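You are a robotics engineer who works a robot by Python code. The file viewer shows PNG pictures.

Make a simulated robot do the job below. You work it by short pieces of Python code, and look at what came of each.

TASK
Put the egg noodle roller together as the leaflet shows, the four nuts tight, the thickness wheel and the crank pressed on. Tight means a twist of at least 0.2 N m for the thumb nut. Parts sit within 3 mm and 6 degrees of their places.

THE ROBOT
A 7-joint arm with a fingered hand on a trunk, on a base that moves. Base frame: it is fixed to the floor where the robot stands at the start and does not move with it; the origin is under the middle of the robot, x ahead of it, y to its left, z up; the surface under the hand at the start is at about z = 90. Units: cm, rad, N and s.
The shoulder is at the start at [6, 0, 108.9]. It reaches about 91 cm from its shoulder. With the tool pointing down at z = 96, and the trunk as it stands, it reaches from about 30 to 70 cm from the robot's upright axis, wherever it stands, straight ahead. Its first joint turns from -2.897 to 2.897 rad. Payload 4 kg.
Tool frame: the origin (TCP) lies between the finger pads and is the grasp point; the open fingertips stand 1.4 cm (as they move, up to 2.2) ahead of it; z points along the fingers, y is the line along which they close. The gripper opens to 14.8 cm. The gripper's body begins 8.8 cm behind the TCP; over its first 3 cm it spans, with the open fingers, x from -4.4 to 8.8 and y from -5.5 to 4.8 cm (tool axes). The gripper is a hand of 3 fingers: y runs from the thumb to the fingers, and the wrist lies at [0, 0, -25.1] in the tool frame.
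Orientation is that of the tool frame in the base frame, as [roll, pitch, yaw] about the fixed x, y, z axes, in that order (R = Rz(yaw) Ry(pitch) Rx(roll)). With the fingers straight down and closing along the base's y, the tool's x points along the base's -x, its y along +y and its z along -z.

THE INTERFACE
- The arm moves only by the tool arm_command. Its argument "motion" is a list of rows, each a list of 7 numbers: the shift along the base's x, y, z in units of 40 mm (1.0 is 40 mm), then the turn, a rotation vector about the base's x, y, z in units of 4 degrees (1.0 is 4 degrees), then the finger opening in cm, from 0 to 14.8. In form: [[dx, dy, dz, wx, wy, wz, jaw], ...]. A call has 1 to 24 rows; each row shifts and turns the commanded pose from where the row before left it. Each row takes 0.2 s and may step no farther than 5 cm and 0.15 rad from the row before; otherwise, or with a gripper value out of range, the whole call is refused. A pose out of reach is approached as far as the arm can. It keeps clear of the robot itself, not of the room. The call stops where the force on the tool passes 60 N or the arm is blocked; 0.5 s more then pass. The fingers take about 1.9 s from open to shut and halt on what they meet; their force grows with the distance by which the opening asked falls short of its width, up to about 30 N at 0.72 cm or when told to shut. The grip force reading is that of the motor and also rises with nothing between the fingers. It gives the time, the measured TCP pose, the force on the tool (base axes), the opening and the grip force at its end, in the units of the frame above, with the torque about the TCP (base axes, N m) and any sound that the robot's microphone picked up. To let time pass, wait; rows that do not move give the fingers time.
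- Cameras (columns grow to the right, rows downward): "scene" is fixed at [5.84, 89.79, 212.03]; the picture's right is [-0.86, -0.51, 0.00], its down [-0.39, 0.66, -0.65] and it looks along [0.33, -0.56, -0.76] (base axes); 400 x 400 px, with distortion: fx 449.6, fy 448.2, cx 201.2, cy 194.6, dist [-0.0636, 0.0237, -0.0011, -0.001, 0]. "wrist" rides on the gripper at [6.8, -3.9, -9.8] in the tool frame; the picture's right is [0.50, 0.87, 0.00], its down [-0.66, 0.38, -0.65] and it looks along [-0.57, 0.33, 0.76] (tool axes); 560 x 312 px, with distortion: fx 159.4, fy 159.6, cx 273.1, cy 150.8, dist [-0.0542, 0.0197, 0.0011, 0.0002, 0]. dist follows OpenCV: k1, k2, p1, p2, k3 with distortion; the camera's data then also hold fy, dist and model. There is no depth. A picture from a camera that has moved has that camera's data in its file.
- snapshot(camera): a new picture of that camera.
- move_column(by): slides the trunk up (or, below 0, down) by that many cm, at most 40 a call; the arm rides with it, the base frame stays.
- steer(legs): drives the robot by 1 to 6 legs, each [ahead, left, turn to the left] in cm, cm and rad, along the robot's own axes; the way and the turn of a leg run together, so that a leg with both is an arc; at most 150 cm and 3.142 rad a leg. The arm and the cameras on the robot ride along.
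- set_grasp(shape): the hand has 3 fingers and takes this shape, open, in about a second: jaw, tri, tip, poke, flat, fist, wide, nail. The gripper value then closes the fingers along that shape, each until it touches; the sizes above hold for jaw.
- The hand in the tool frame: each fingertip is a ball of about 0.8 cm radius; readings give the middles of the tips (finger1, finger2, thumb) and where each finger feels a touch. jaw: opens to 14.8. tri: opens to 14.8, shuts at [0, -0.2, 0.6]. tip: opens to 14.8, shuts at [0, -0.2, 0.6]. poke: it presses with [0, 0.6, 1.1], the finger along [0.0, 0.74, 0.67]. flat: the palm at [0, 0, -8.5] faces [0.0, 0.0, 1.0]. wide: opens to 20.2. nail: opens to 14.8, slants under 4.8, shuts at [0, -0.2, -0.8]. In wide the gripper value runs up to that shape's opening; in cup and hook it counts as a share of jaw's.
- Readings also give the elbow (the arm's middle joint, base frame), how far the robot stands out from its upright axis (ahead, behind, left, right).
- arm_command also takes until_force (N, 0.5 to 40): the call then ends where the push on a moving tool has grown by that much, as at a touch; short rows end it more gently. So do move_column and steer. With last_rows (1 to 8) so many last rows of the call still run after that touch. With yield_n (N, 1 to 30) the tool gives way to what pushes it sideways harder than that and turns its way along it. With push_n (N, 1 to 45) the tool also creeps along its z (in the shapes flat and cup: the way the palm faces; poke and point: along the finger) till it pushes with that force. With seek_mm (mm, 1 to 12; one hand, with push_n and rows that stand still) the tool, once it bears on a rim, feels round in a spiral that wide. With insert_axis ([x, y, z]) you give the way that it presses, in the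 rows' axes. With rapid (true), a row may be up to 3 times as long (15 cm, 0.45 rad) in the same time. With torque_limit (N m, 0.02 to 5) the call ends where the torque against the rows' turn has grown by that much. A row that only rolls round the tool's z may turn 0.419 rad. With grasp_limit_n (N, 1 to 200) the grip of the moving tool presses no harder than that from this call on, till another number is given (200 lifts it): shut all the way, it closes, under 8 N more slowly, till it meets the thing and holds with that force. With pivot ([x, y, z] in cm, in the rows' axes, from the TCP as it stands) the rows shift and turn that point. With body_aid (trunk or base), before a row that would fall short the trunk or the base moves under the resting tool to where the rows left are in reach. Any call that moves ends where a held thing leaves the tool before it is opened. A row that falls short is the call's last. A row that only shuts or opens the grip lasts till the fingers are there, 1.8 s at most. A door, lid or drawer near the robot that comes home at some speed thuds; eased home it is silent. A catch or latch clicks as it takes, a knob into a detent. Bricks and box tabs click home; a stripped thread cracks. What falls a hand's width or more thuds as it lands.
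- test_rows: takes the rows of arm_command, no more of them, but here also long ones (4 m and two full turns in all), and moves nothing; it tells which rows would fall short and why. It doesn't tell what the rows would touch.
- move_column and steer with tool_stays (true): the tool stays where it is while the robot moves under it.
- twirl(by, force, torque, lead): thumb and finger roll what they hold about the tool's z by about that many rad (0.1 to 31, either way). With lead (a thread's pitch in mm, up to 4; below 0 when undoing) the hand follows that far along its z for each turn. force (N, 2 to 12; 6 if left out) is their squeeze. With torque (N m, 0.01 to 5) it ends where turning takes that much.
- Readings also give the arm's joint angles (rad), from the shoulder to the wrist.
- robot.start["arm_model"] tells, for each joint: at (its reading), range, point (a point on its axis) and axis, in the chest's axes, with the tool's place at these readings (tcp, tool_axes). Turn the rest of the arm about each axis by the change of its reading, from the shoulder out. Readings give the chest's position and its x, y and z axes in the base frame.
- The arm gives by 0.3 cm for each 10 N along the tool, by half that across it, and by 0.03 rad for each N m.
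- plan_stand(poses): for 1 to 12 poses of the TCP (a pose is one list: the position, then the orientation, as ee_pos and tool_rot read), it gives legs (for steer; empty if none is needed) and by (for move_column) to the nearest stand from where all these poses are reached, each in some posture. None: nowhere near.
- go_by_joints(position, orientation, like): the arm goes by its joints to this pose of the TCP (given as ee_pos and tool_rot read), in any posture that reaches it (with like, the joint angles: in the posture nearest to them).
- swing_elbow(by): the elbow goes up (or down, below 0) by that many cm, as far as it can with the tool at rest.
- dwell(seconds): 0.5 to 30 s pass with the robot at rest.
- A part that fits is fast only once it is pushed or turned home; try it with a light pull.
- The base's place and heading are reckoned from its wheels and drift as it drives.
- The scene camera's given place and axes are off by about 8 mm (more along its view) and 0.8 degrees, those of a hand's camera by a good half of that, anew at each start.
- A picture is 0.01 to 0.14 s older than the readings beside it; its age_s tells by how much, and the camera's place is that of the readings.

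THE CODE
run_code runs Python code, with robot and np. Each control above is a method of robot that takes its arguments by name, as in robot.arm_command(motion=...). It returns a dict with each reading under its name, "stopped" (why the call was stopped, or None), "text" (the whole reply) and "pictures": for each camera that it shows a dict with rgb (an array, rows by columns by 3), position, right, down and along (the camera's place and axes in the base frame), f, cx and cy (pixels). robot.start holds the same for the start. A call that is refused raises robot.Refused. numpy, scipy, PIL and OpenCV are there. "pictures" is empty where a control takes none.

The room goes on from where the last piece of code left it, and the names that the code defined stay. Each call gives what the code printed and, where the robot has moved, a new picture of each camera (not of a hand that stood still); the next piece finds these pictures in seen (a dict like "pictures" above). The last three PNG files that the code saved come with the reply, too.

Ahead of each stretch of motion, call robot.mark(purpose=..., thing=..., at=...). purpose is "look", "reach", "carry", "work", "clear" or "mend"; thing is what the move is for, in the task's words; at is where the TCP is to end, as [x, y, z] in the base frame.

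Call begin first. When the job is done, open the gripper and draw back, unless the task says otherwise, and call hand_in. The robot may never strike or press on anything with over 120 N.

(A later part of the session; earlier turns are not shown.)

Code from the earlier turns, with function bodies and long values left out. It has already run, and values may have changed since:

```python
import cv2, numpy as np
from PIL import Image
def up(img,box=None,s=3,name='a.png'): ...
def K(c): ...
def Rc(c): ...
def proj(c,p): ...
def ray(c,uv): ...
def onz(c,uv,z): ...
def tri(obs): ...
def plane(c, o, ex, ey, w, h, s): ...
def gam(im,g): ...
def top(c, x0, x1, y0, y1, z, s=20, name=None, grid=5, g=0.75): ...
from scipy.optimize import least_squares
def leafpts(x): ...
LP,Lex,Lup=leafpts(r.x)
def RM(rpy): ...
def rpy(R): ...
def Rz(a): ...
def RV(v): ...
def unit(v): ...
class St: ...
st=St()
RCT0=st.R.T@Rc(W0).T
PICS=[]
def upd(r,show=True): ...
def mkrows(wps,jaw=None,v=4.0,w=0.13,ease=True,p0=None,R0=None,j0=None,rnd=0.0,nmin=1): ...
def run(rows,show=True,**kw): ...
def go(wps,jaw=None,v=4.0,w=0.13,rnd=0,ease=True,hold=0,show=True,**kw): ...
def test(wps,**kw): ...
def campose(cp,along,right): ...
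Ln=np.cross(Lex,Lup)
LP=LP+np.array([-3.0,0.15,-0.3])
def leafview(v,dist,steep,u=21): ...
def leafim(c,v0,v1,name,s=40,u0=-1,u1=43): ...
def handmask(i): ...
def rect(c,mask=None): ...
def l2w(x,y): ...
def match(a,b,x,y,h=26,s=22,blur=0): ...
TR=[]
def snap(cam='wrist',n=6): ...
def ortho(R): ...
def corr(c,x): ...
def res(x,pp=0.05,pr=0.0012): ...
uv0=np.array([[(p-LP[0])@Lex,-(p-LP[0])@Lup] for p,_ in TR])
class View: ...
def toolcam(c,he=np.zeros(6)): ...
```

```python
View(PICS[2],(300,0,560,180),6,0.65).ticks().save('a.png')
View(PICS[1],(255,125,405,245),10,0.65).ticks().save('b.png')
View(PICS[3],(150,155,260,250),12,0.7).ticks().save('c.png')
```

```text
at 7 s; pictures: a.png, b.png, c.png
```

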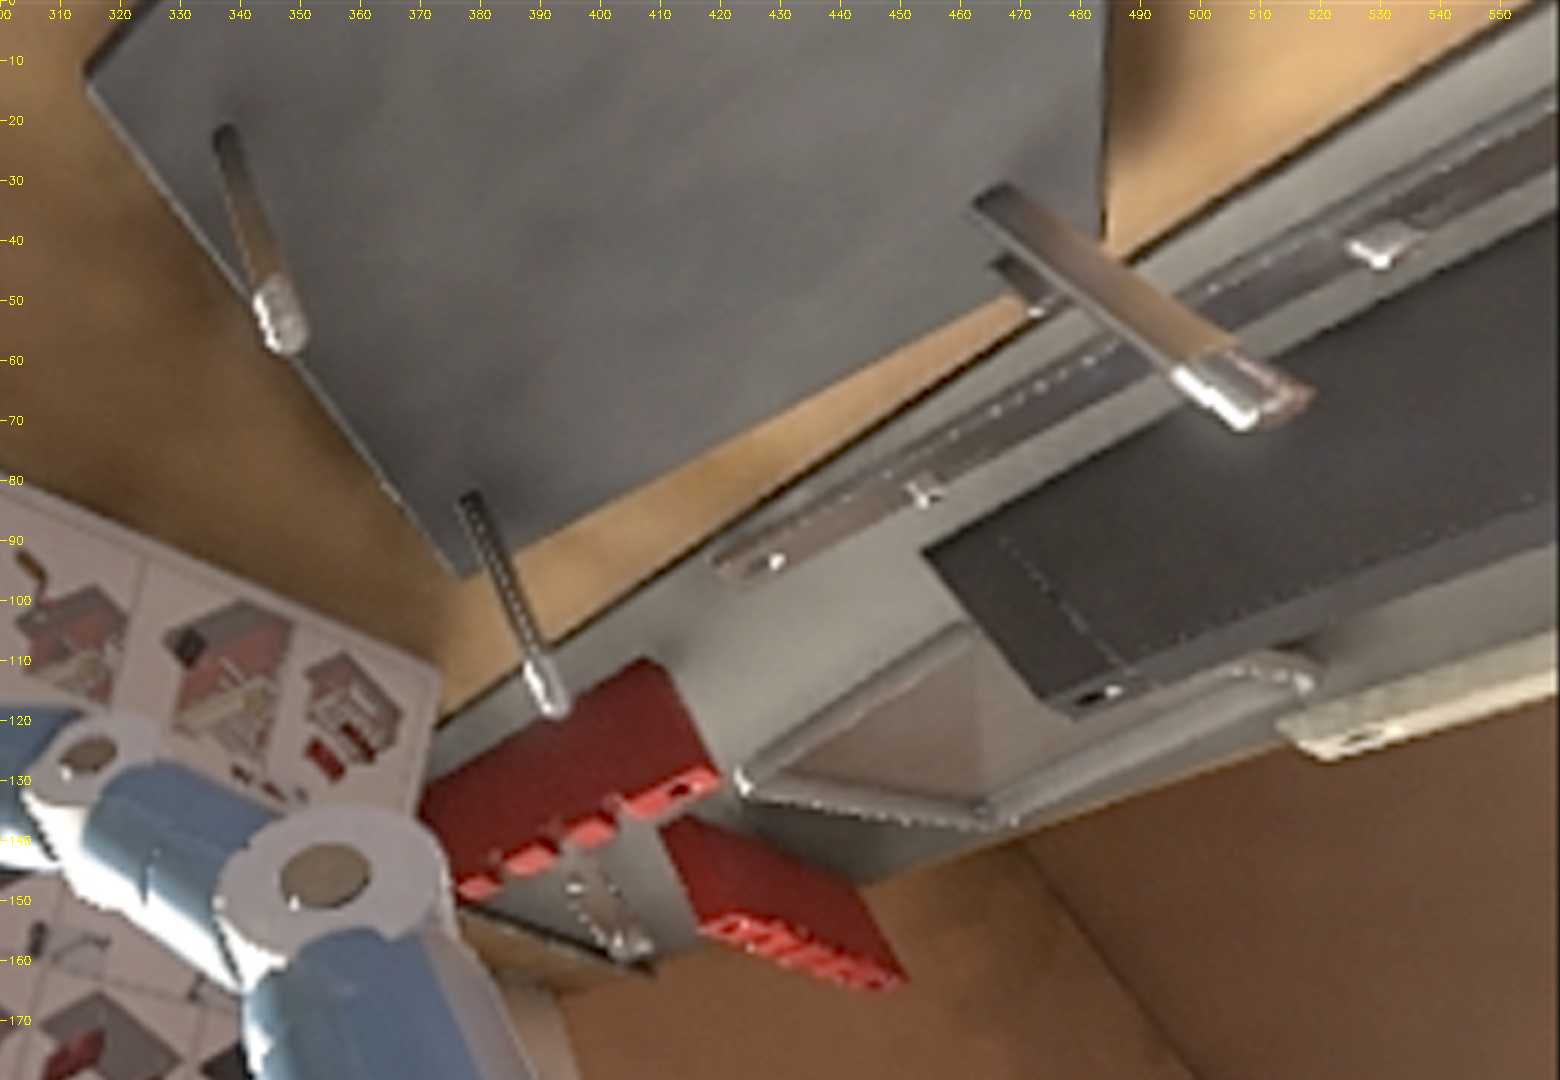

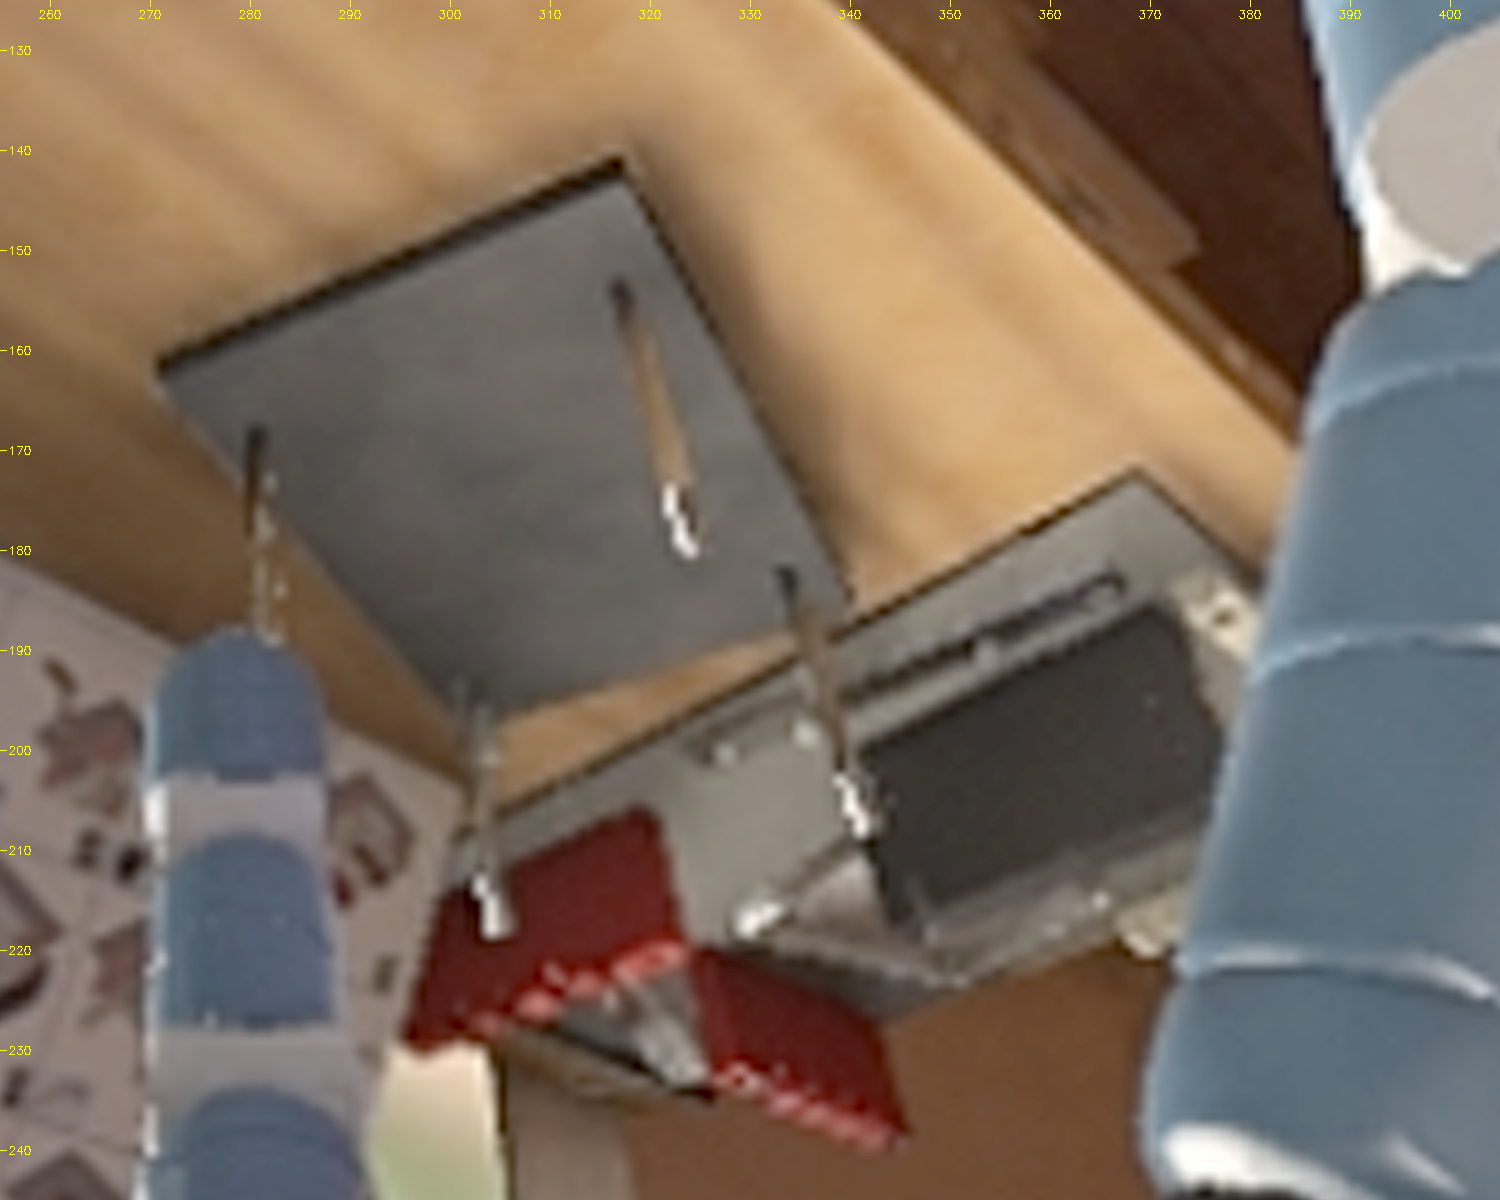

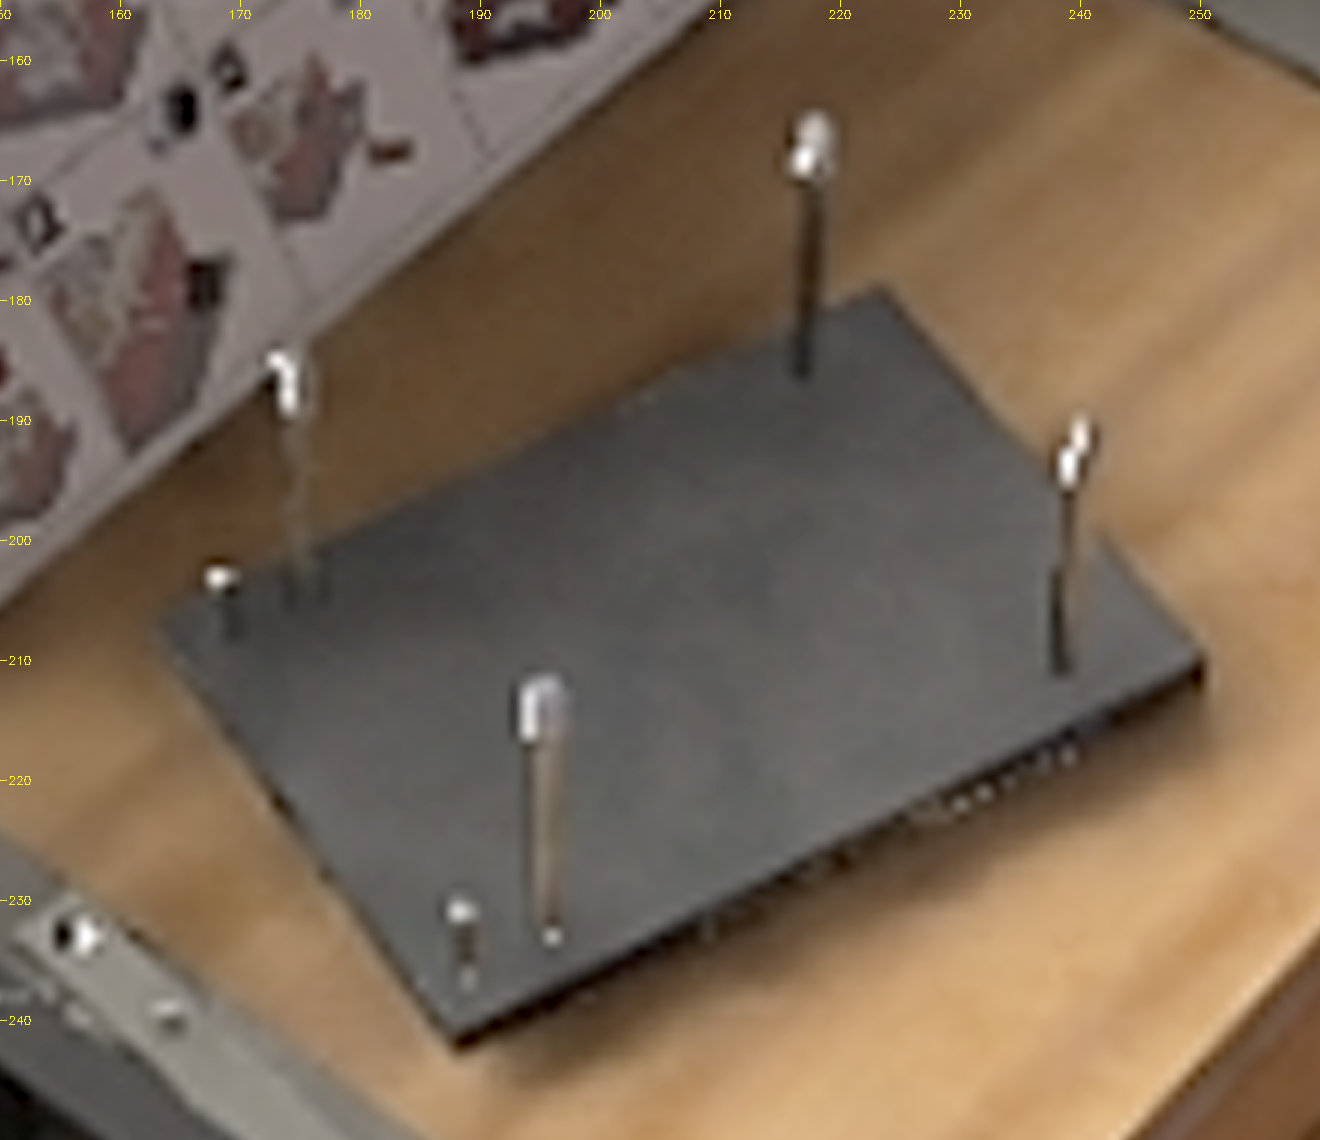

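```python
from scipy.sparse import lil_matrix
OBS={}
def ob(i,box,sc,d,sig=0.4,pil=False):
    for n,xy in d.items():
        uv=np.array(box[:2])+(np.array(xy,float)/sc if not pil else (np.array(xy,float)+.5)/sc-.5)
        OBS.setdefault(n,{})[i]=(uv,sig)
ob(2,(300,0),6,dict(cBR=(89,88),BR_b=(225,136),BR_t=(285,335),BL_b=(471,500),BL_t=(555,705),cBL=(459,580),FL_b=(993,198),FL_t=(1272,408),sAf=(680,789),cap1b=(1353,738),mLbl=(655,972)),0.6)
ob(1,(255,125),10,dict(cFR=(622,175),cBR=(160,378),FR_b=(620,292),FR_t=(692,545),BR_b=(256,436),FL_b=(786,575),FL_t=(866,826),BL_t=(497,927),cFL=(858,607),mLfr=(1137,470),sAf=(668,955),mLbl=(712,1098),cap2r=(1222,618)),0.5)
ob(0,(150,155),12,dict(cBR=(879,286),cFR=(1203,655),cFL=(457,1036),cBL=(155,625),BR_b=(803,372),BR_t=(816,125),FR_b=(1065,668),FR_t=(1086,428),FL_b=(551,935),FL_t=(543,690),BL_t=(285,360),BL_b=(301,600)))
ob(0,(25,180),7,dict(sAf=(767,257),cap1b=(491,868),mLbl=(62,520),mLfr=(1290,618),cap2r=(1148,691)),pil=True)
ob(0,(205,80),9,dict(mRfl=(833,925),nut1=(226,340),nut2=(621,215),wheel=(467,163),nut3=(990,418)),0.5,pil=True)
ob(1,(0,0),3,dict(mRfl=(818,237),nut2=(297,299),wheel=(312,372),nut3=(338,56)),0.7,pil=True)
ob(2,(0,0),3,dict(nut1=(447,158)),0.7,pil=True)
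for n,(p,o) in enumerate(TR): OBS['L%d'%n]={i:(uv,0.2 if i else 0.3) for i,uv in o.items()}
TIPS=[(1,2,(173.4,88.3),(1.5,2)),(1,0,(391.8,90),(1.5,4)),(1,1,(279,196.8),(.6,1.2)),(2,2,(262,129.8),(1.2,1.5)),(2,0,(298,130.3),(1.2,1.5)),(2,1,(280.3,153),(.7,1.5))]
cal=St(); cal.he=np.zeros(6); cal.sc=np.zeros(6); cal.dp={}; cal.stand={0:np.zeros(3)}; cal.X={}; cal.cur=0
for c in PICS: c.setdefault('stand',0)
def standT(s):
    x=cal.stand[s] if not isinstance(s,np.ndarray) else s
    R=Rz(x[2]); o=np.array([50.,0,0]); return R,o-R@o+[x[0],x[1],0]
def camx(c,x,s):
    d=corr(c,x)
    if c['cam']=='wrist':
        R,t=standT(s); d['position']=R@d['position']+t
        for k in('right','down','along'): d[k]=R@d[k]
    return d
def C(i):
    c=PICS[i] if not isinstance(i,dict) else i
    if c['cam']=='scene': return camx(c,cal.sc,0)
    return camx(c,cal.he+cal.dp.get(c.get('id',i if not isinstance(i,dict) else -1),0),c.get('stand',cal.cur))
for i,c in enumerate(PICS): c['id']=i
EXTRA=[]
def ba(verbose=True):
    names=[n for n,o in OBS.items() if len(o)>1]
    pics=sorted({i for n in names for i in OBS[n] if PICS[i]['cam']=='wrist'})
    stands=sorted({PICS[i]['stand'] for i in pics}-{0})
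    for n in names:
        if n not in cal.X: cal.X[n]=tri([(C(i),uv) for i,(uv,_) in OBS[n].items()])[0]
    o1=12; o2=o1+6*len(pics); o3=o2+3*len(stands)
    x0=np.r_[cal.he,cal.sc,np.ravel([cal.dp.get(i,np.zeros(6)) for i in pics]),np.ravel([cal.stand[s] for s in stands]),np.ravel([cal.X[n] for n in names])]
    per={}
    for k,n in enumerate(names):
        for i,(uv,sg) in OBS[n].items(): per.setdefault(i,[]).append((k,uv,sg))
    per={i:(np.array([a[0] for a in l]),np.array([a[1] for a in l]),np.array([a[2] for a in l])) for i,l in per.items()}
    def f(x):
        X=x[o3:].reshape(-1,3); out=[]
        for i,(k,uv,sg) in per.items():
            c=PICS[i]
            if c['cam']=='scene': cc=camx(c,x[6:12],0)
            else:
                j=pics.index(i); s=c['stand']; cc=camx(c,x[:6]+x[o1+6*j:o1+6*j+6],x[o2+3*stands.index(s):][:3] if s else np.zeros(3))
            out.append(((proj(cc,X[k])-uv)/sg[:,None]).ravel())
        for i,t,uv,sg in TIPS: out.append((proj(toolcam(PICS[i],x[:6]),PICS[i]['tips'][t])-uv)/sg)
        out+=[x[:3]/.5,x[3:6]/.008,x[6:9]/1.0,x[9:12]/.015]
        d=x[o1:o2].reshape(-1,6); out+=[(d[:,:3]/.04).ravel(),(d[:,3:]/.001).ravel()]
        out.append((x[o2:o3].reshape(-1,3)/[2,2,.03]).ravel())
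        D=dict(zip(names,X))
        for e in EXTRA: out.append(np.atleast_1d(e(D)))
        return np.concatenate(out)
    r=least_squares(f,x0,loss='soft_l1',x_scale='jac',max_nfev=25); x=r.x
    cal.he=x[:6]; cal.sc=x[6:12]
    for j,i in enumerate(pics): cal.dp[i]=x[o1+6*j:o1+6*j+6]
    for j,s in enumerate(stands): cal.stand[s]=x[o2+3*j:o2+3*j+3]
    for n,p in zip(names,x[o3:].reshape(-1,3)): cal.X[n]=p
    sd=np.sqrt(np.diag(np.linalg.pinv(r.jac.T@r.jac)))
    print('he',cal.he.round(4),'sd',sd[:6].round(4)); print('sc',cal.sc.round(4),'cost',round(r.cost,1),len(r.fun)); print({s:cal.stand[s].round(4) for s in stands})
    if verbose:
        for k,n in enumerate(names):
            if n[0]!='L' and (verbose is True or n in verbose): print(n,cal.X[n].round(2),sd[o3+3*k:o3+3*k+3].round(2),{i:tuple(float(a) for a in (proj(C(i),cal.X[n])-uv).round(1)) for i,(uv,_) in OBS[n].items()})
import time; t0=time.time(); ba(); print(time.time()-t0)
top(C(0),20,95,-10,65,90.3,18,'a.png'); top(C(0),10,85,-70,5,90.3,18,'b.png')
```

```text
he [-0.0025 -0.0081 -0.0056 -0.0004 -0.0004  0.0009] sd [0.3131 0.0962 0.2541 0.0037 0.0042 0.0037]
sc [ 4.600e-01  5.143e-01  1.407e-01 -2.900e-03  2.900e-03  1.000e-04] cost 1332.6 686
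{}
cBR [52.35 -8.18 90.45] [0.33 0.35 0.44] {2: (0.0, 0.4), 1: (-0.1, -0.0), 0: (2.1, 2.3)}
BR_b [52.57 -3.96 90.98] [0.7  0.59 0.79] {2: (-0.3, 2.1), 1: (0.4, -0.2), 0: (2.4, 1.6)}
BR_t [ 52.83  -4.   101.59] [0.78 0.63 0.91] {2: (-0.0, 3.4), 0: (1.7, 1.2)}
BL_b [61.19 11.45 92.2 ] [0.39 0.4  0.31] {2: (0.1, 5.6), 0: (0.2, -0.1)}
BL_t [ 61.22  11.39 101.51] [0.39 0.46 0.31] {2: (-1.1, 1.9), 1: (0.5, -0.1), 0: (0.4, 1.8)}
cBL [64.65 14.04 91.65] [0.4  0.39 0.32] {2: (0.1, 4.2), 0: (-0.2, -0.1)}
FL_b [48.7  17.39 91.62] [0.38 0.44 0.31] {2: (0.0, 1.1), 1: (0.4, 0.1), 0: (2.1, 0.4)}
FL_t [ 48.77  17.32 102.05] [0.37 0.66 0.36] {2: (0.1, 1.3), 1: (0.8, 0.1), 0: (2.5, 1.1)}
sAf [67.28 25.93 96.91] [0.4  0.45 0.35] {2: (-0.0, 0.6), 1: (-0.3, 0.3), 0: (0.1, 2.2)}
cap1b [61.2  54.61 93.23] [0.49 0.5  0.55] {2: (0.4, 3.7), 0: (-0.3, -0.5)}
mLbl [89.33 50.94 91.2 ] [0.6  0.52 0.51] {2: (-1.8, 0.6), 1: (0.1, 0.6), 0: (0.0, 1.3)}
cFR [ 3.844e+01 -3.000e-02  9.170e+01] [0.38 0.58 0.66] {1: (-1.0, 4.7), 0: (-0.1, 0.0)}
FR_b [41.6   2.5  91.87] [0.4  0.57 0.63] {1: (-0.9, 2.9), 0: (-0.3, -0.0)}
FR_t [ 41.72   2.49 102.08] [0.37 0.55 0.57] {1: (-1.0, 3.3), 0: (-0.2, 0.2)}
cFL [49.95 21.74 91.69] [0.47 0.56 0.71] {1: (-1.0, 2.1), 0: (-0.4, -0.2)}
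mLfr [39.63 26.19 90.47] [0.48 0.66 0.97] {1: (-1.4, 2.0), 0: (-0.2, -0.3)}
cap2r [42.49 33.54 92.63] [0.5  0.6  0.87] {1: (-1.3, 1.7), 0: (-0.3, -0.4)}
mRfl [ 28.58 -21.23  90.61] [1.19 0.74 0.64] {0: (3.3, 0.3), 1: (-0.4, 2.9)}
nut1 [ 69.94 -44.37  85.67] [1.43 1.66 2.08] {0: (-0.7, 1.6), 2: (-0.9, 0.5)}
nut2 [ 57.96 -61.58  86.71] [2.8  2.48 2.99] {0: (-2.0, 0.8), 1: (-1.0, -0.1)}
wheel [ 65.99 -60.68  87.55] [2.98 2.14 2.62] {0: (-2.1, 0.3), 1: (-0.9, -0.1)}
nut3 [ 35.14 -56.2   86.8 ] [1.48 2.59 3.81] {0: (1.5, 2.8), 1: (-0.7, 1.2)}
8.499286413192749
at 7 s; pictures: a.png, b.png
```

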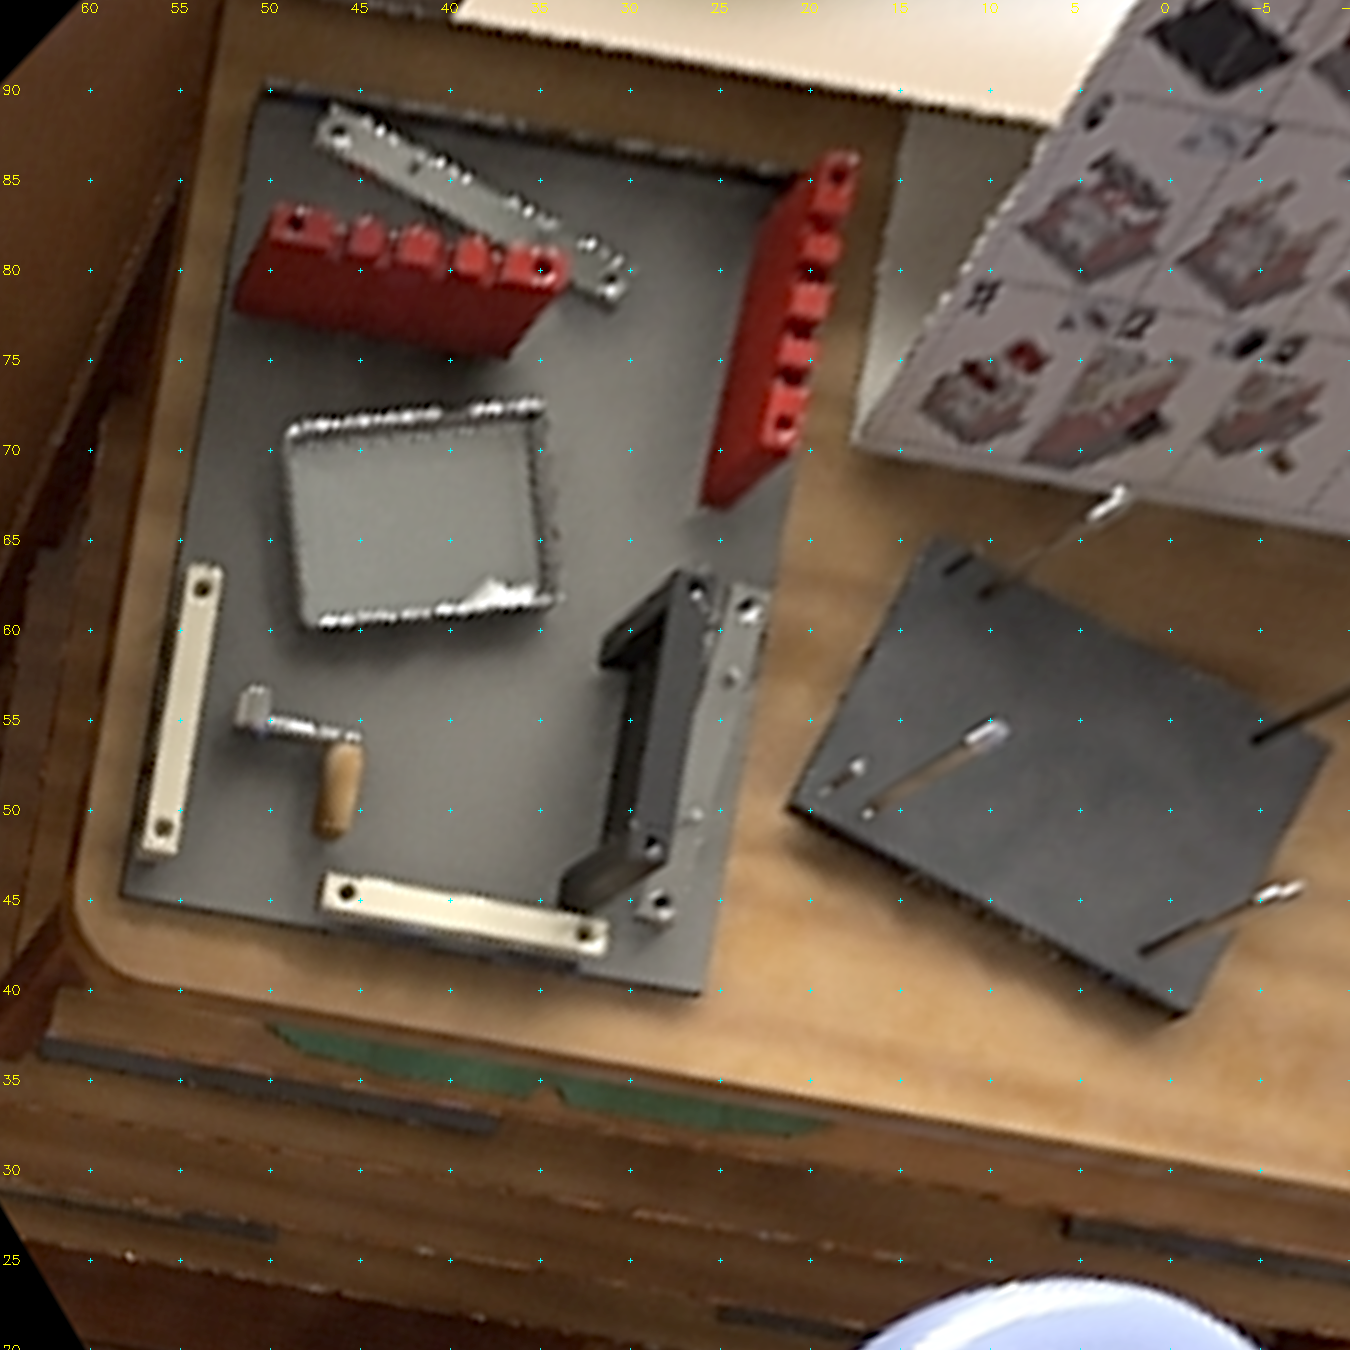

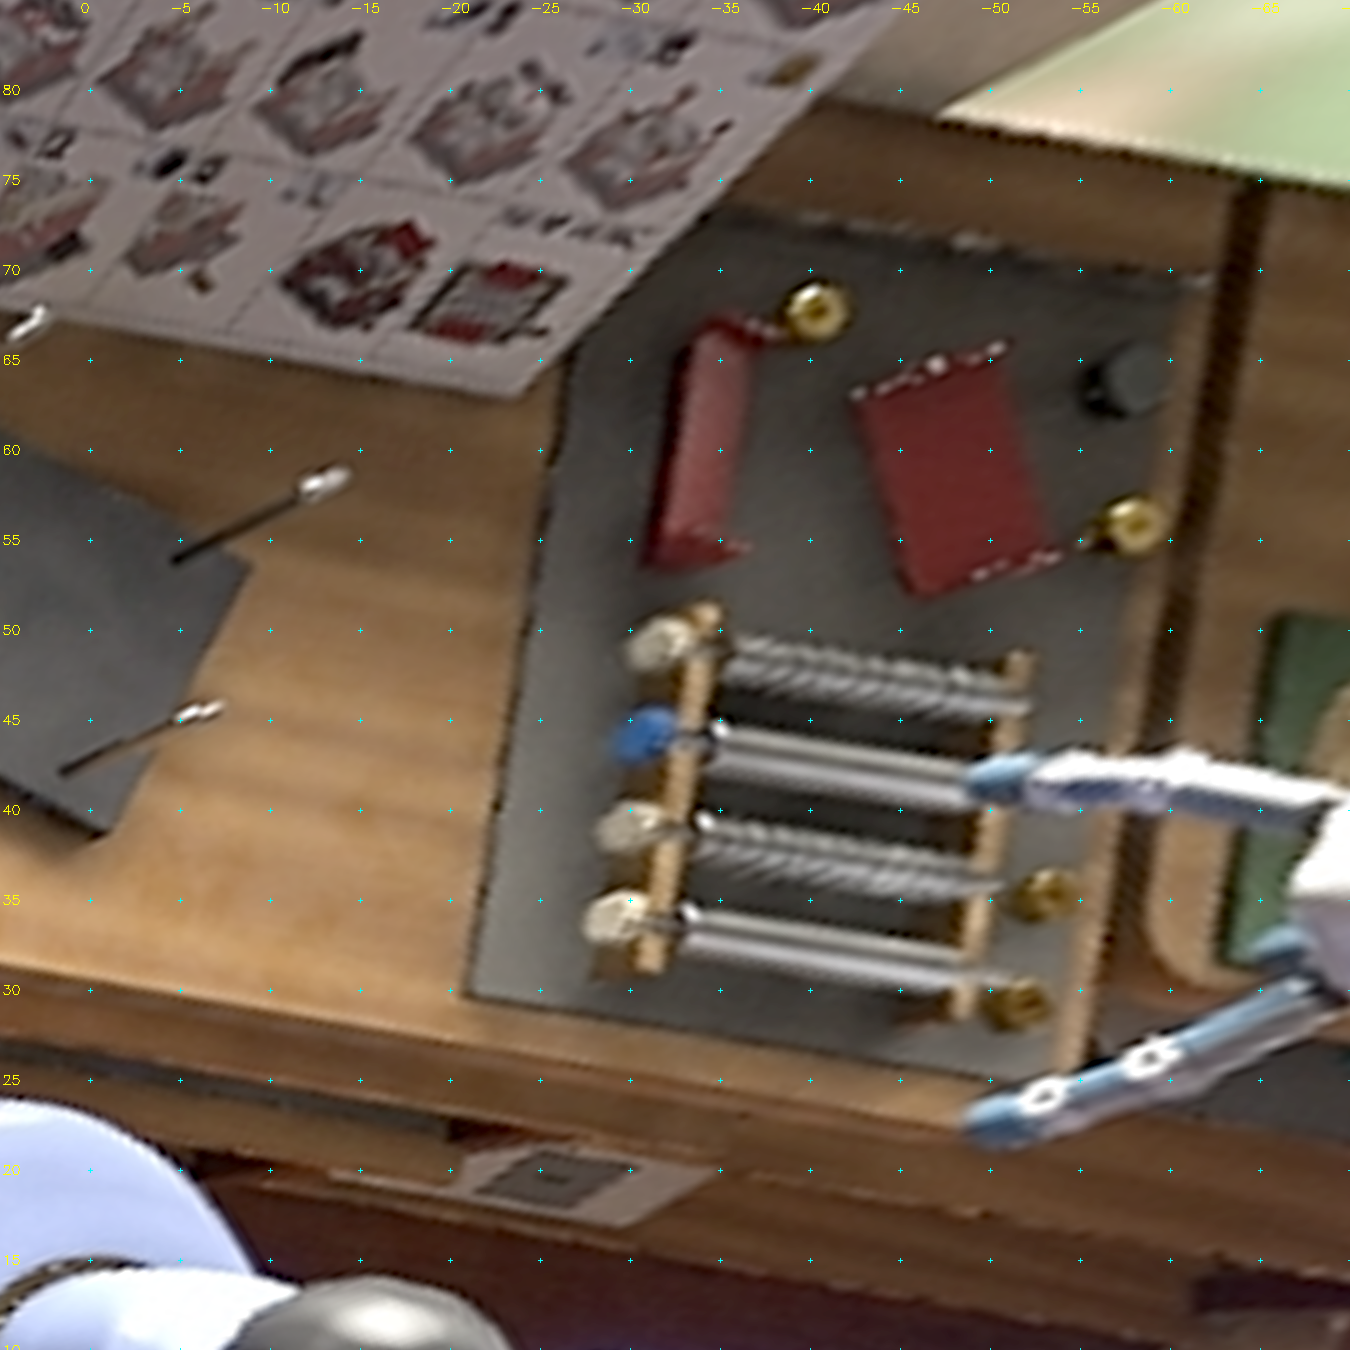

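```python
def ba(verbose=True,iters=12):
    names=[n for n,o in OBS.items() if len(o)>1]
    pics=sorted({i for n in names for i in OBS[n] if PICS[i]['cam']=='wrist'})
    stands=sorted({PICS[i]['stand'] for i in pics}-{0})
    for n in names:
        if n not in cal.X: cal.X[n]=tri([(C(i),uv) for i,(uv,_) in OBS[n].items()])[0]
    o1=12; o2=o1+6*len(pics); o3=o2+3*len(stands)
    x=np.r_[cal.he,cal.sc,np.ravel([cal.dp.get(i,np.zeros(6)) for i in pics]),np.ravel([cal.stand[s] for s in stands]),np.ravel([cal.X[n] for n in names])]
    per={}
    for k,n in enumerate(names):
        for i,(uv,sg) in OBS[n].items(): per.setdefault(i,[]).append((k,uv,sg))
    per={i:(np.array([a[0] for a in l]),np.array([a[1] for a in l]),np.array([a[2] for a in l])) for i,l in per.items()}
    N=len(x); e=1e-5
    pw=np.zeros(N); pw[:3]=1/.5; pw[3:6]=1/.008; pw[6:9]=1/1.; pw[9:12]=1/.015; pw[o1:o2]=np.tile([25]*3+[1000]*3,len(pics)); pw[o2:o3]=np.tile([.5,.5,30],len(stands))
    for it in range(iters):
        X=x[o3:].reshape(-1,3); rs=[];Js=[]
        for i,(k,uv,sg) in per.items():
            c=PICS[i]; sc=c['cam']=='scene'; s=0 if sc else c['stand']
            j=None if sc else o1+6*pics.index(i); so=o2+3*stands.index(s) if s else None
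            y=np.r_[x[6:12] if sc else x[:6]+x[j:j+6],x[so:so+3] if s else np.zeros(3)]
            g=lambda y,Xk:((proj(camx(c,y[:6],y[6:]),Xk)-uv)/sg[:,None]).ravel()
            r0=g(y,X[k]); J=np.zeros((len(r0),N))
            for a in range(9 if s else 6):
                d=(g(y+e*np.eye(9)[a],X[k])-r0)/e
                if a>=6: J[:,so+a-6]=d
                elif sc: J[:,6+a]=d
                else: J[:,a]=d; J[:,j+a]=d
            for a in range(3): J[np.arange(len(r0)),o3+3*np.repeat(k,2)+a]=(g(y,X[k]+e*np.eye(3)[a])-r0)/e
            w=(1+(r0/2)**2)**-.25 if it>2 else np.ones(len(r0))
            rs.append(r0*w); Js.append(J*w[:,None])
        g=lambda he:np.concatenate([(proj(toolcam(PICS[i],he),PICS[i]['tips'][t])-uv)/sg for i,t,uv,sg in TIPS])
        r0=g(x[:6]); J=np.zeros((len(r0),N)); rt=r0
        for a in range(6): J[:,a]=(g(x[:6]+e*np.eye(6)[a])-r0)/e
        rs.append(r0); Js.append(J)
        for ns,fn in EXTRA:
            if not all(n in names for n in ns): continue
            ks=[names.index(n) for n in ns]; Y=X[ks].copy(); r0=np.atleast_1d(fn(*Y)); J=np.zeros((len(r0),N))
            for b,k in enumerate(ks):
                for a in range(3):
                    Y2=Y.copy(); Y2[b,a]+=e; J[:,o3+3*k+a]=(np.atleast_1d(fn(*Y2))-r0)/e
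            rs.append(r0); Js.append(J)
        r=np.concatenate(rs); J=np.concatenate(Js); H=J.T@J+np.diag(pw**2+1e-6)
        dx=-np.linalg.solve(H,J.T@r+pw**2*x); x=x+dx
    cal.he=x[:6]; cal.sc=x[6:12]
    for j,i in enumerate(pics): cal.dp[i]=x[o1+6*j:o1+6*j+6]
    for j,s in enumerate(stands): cal.stand[s]=x[o2+3*j:o2+3*j+3]
    for n,p in zip(names,x[o3:].reshape(-1,3)): cal.X[n]=p
    sd=np.sqrt(np.diag(np.linalg.inv(H)))
    print('he',cal.he.round(4),'sd',sd[:6].round(4)); print('sc',cal.sc.round(4),'chi',round(r@r,1),len(r),'prior',round(((pw*x)**2).sum(),1),'tips',rt.round(1)); print({s:cal.stand[s].round(4) for s in stands})
    if verbose:
        for k,n in enumerate(names):
            if n[0]!='L' and (verbose is True or n in verbose): print(n,cal.X[n].round(2),sd[o3+3*k:o3+3*k+3].round(2),' '.join('%d:%.1f,%.1f'%(i,*(proj(C(i),cal.X[n])-uv)) for i,(uv,_) in OBS[n].items()))
np.set_printoptions(suppress=True,linewidth=160)
t0=time.time(); ba(); print(time.time()-t0)
top(C(0),20,95,-10,65,90.3,18,'a.png'); top(C(0),10,85,-70,5,90.3,18,'b.png')
```

```text
he [-0.5723  0.0046  0.072  -0.0076 -0.0082 -0.0047] sd [0.0428 0.0548 0.0751 0.0015 0.0016 0.002 ]
sc [0.1479 0.5394 0.0156 0.0002 0.0131 0.0039] chi 51.4 644 prior 17.6 tips [ 0.9  1.1 -0.1  0.1 -0.4 -0.3 -0.5  0.1 -0.4  1.8  0.  -1.1]
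{}
cBR [52.32 -9.18 91.38] [0.13 0.1  0.2 ] 2:-0.0,-0.3 1:-0.3,0.5 0:-0.2,0.1
BR_b [52.49 -5.   91.54] [0.13 0.11 0.19] 2:-0.1,0.4 1:0.4,-0.3 0:0.2,-0.0
BR_t [ 52.55  -5.09 101.91] [0.12 0.1  0.17] 2:-0.1,0.2 0:0.2,0.2
BL_b [60.67 10.03 91.62] [0.16 0.13 0.19] 2:-0.1,0.3 0:0.2,0.2
BL_t [ 60.76  10.   101.95] [0.14 0.12 0.14] 2:-0.2,0.5 1:0.3,-0.3 0:0.2,0.1
cBL [64.11 12.6  91.22] [0.17 0.14 0.2 ] 2:0.1,-0.2 0:-0.1,-0.1
FL_b [48.93 16.42 91.48] [0.13 0.14 0.17] 2:0.1,-0.2 1:0.2,-0.5 0:-0.5,-0.4
FL_t [ 48.95  16.29 101.99] [0.12 0.14 0.13] 2:-0.1,0.2 1:0.4,-0.2 0:0.2,0.0
sAf [66.99 24.36 97.27] [0.17 0.14 0.16] 2:0.3,-0.0 1:-0.8,0.1 0:0.0,0.1
cap1b [61.13 53.41 92.17] [0.18 0.17 0.2 ] 2:0.0,-0.1 0:-0.1,-0.0
mLbl [88.87 49.51 91.51] [0.24 0.17 0.22] 2:-0.6,0.3 1:0.2,0.4 0:0.2,0.2
cFR [37.59 -1.42 91.26] [0.15 0.15 0.21] 1:-0.2,0.2 0:0.1,0.1
FR_b [40.81  1.26 91.73] [0.16 0.15 0.21] 1:0.3,-0.3 0:-0.2,-0.2
FR_t [ 40.93   1.2  101.91] [0.14 0.14 0.17] 1:-0.1,0.1 0:0.0,0.0
cFL [49.27 20.55 91.39] [0.18 0.16 0.21] 1:0.1,-0.1 0:-0.0,-0.0
mLfr [39.02 25.11 90.05] [0.17 0.17 0.22] 1:0.1,-0.2 0:-0.1,-0.1
cap2r [41.93 32.5  92.18] [0.18 0.17 0.22] 1:0.1,-0.1 0:-0.1,-0.1
mRfl [ 28.58 -22.15  90.36] [0.16 0.17 0.32] 0:0.1,0.1 1:-0.1,0.1
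nut1 [ 66.03 -40.66  91.64] [0.49 0.59 0.72] 0:-0.0,-0.0 2:0.0,-0.0
nut2 [ 54.08 -58.18  91.72] [0.37 0.4  0.48] 0:0.0,0.0 1:-0.0,0.0
wheel [ 62.01 -57.9   91.87] [0.38 0.37 0.44] 0:0.0,-0.0 1:0.0,-0.0
nut3 [ 33.79 -53.8   91.24] [0.29 0.49 0.67] 0:0.2,0.2 1:-0.2,0.2
0.27446866035461426
at 7 s; pictures: a.png, b.png
```

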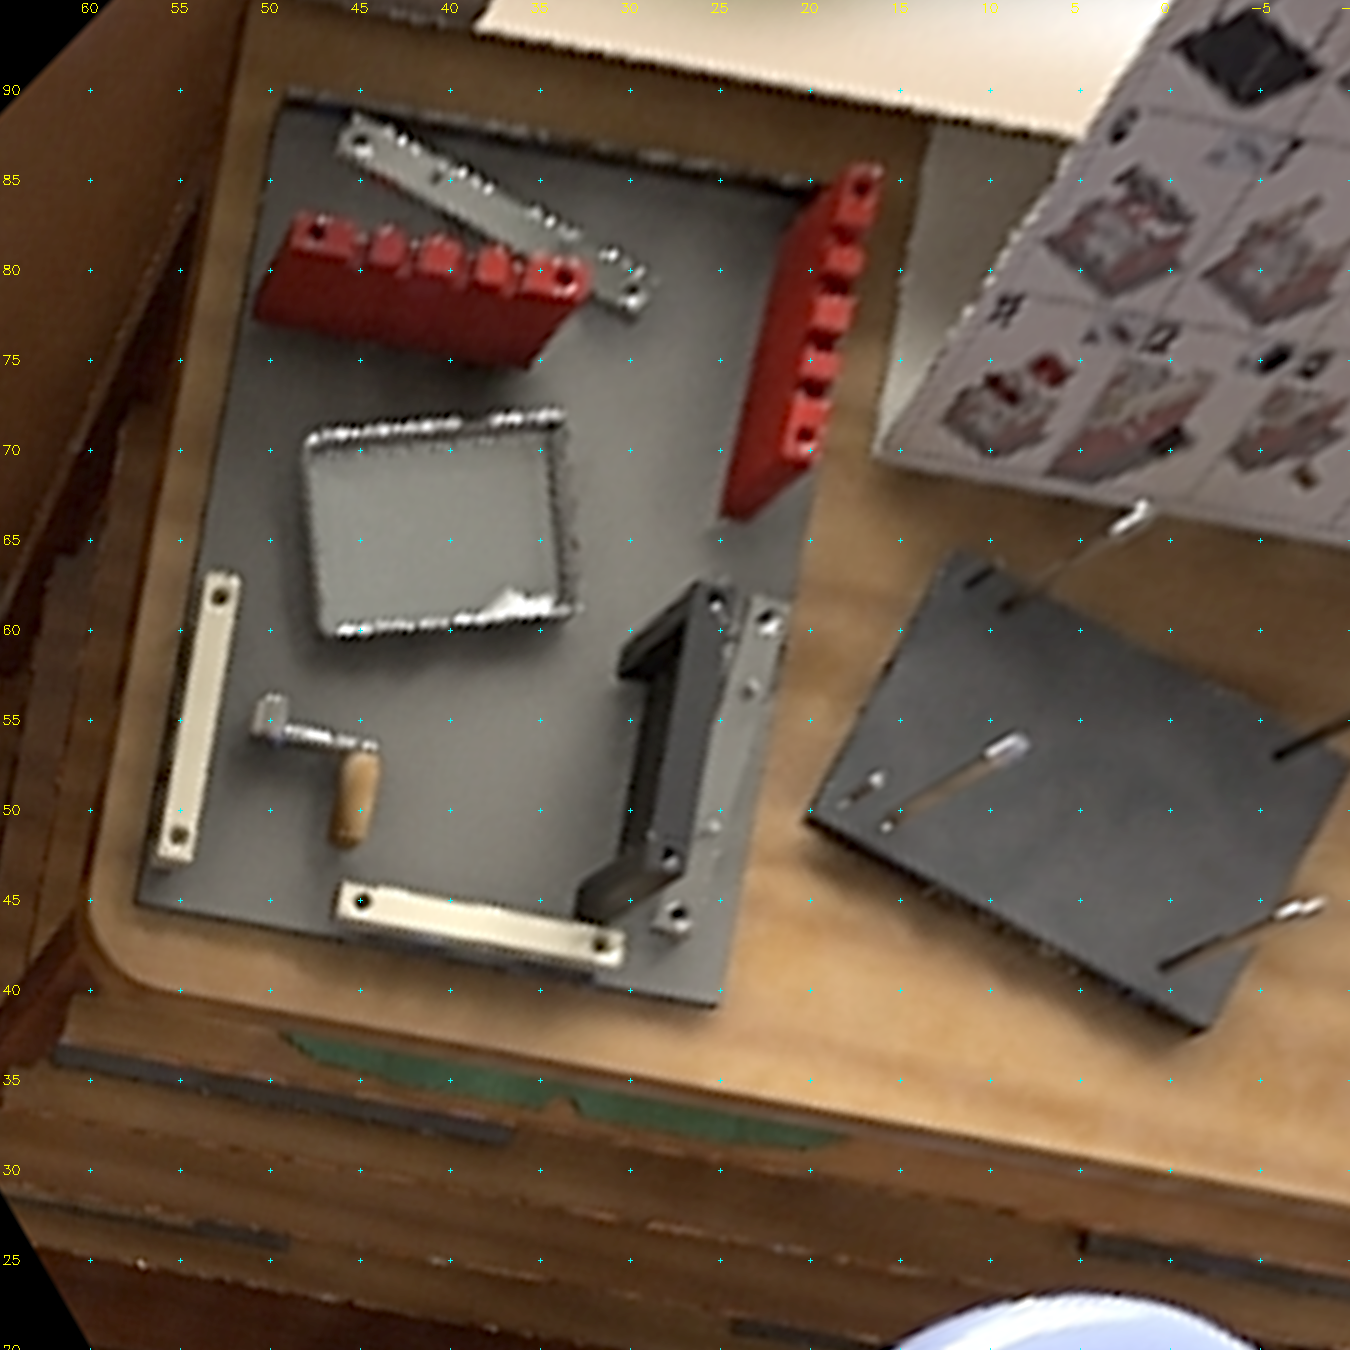

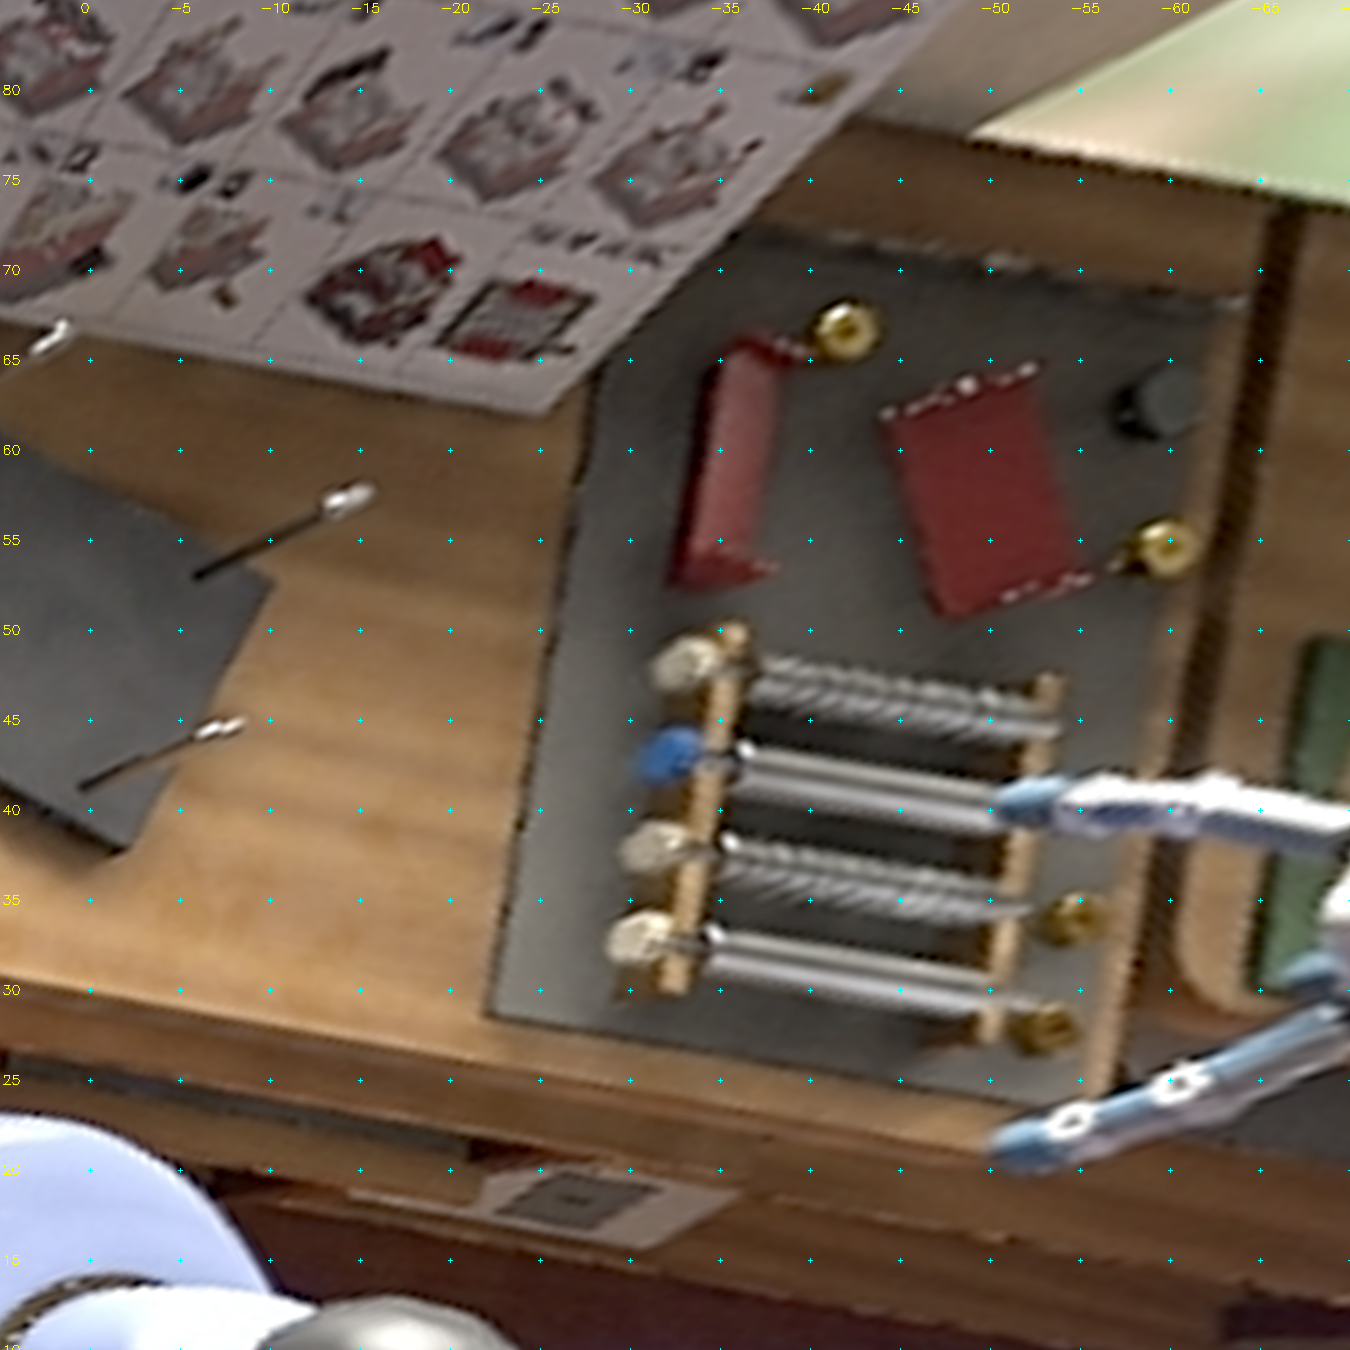

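```python
v=View(C(0),(0,150,400,400),4,0.45)
for z in (0,20,30):
    v.line([[28.1,26,z],[28.1,-26,z],[-28.9,-26,z],[-28.9,26,z]],(0,255,0),True)
for z in (0,30,60,90):
    v.line([[40,55,z],[30,0,z],[21,-50,z]],(255,0,255))
v.save('a.png')
v=View(C(1),(200,0,560,200),4.5,0.45)
for z in (0,30):
    v.line([[28.1,26,z],[28.1,-26,z],[-28.9,-26,z],[-28.9,26,z]],(0,255,0),True)
for z in (0,30,60,90):
    v.line([[40,55,z],[30,0,z],[21,-50,z]],(255,0,255))
v.save('b.png')
```

```text
at 7 s; pictures: a.png, b.png
```

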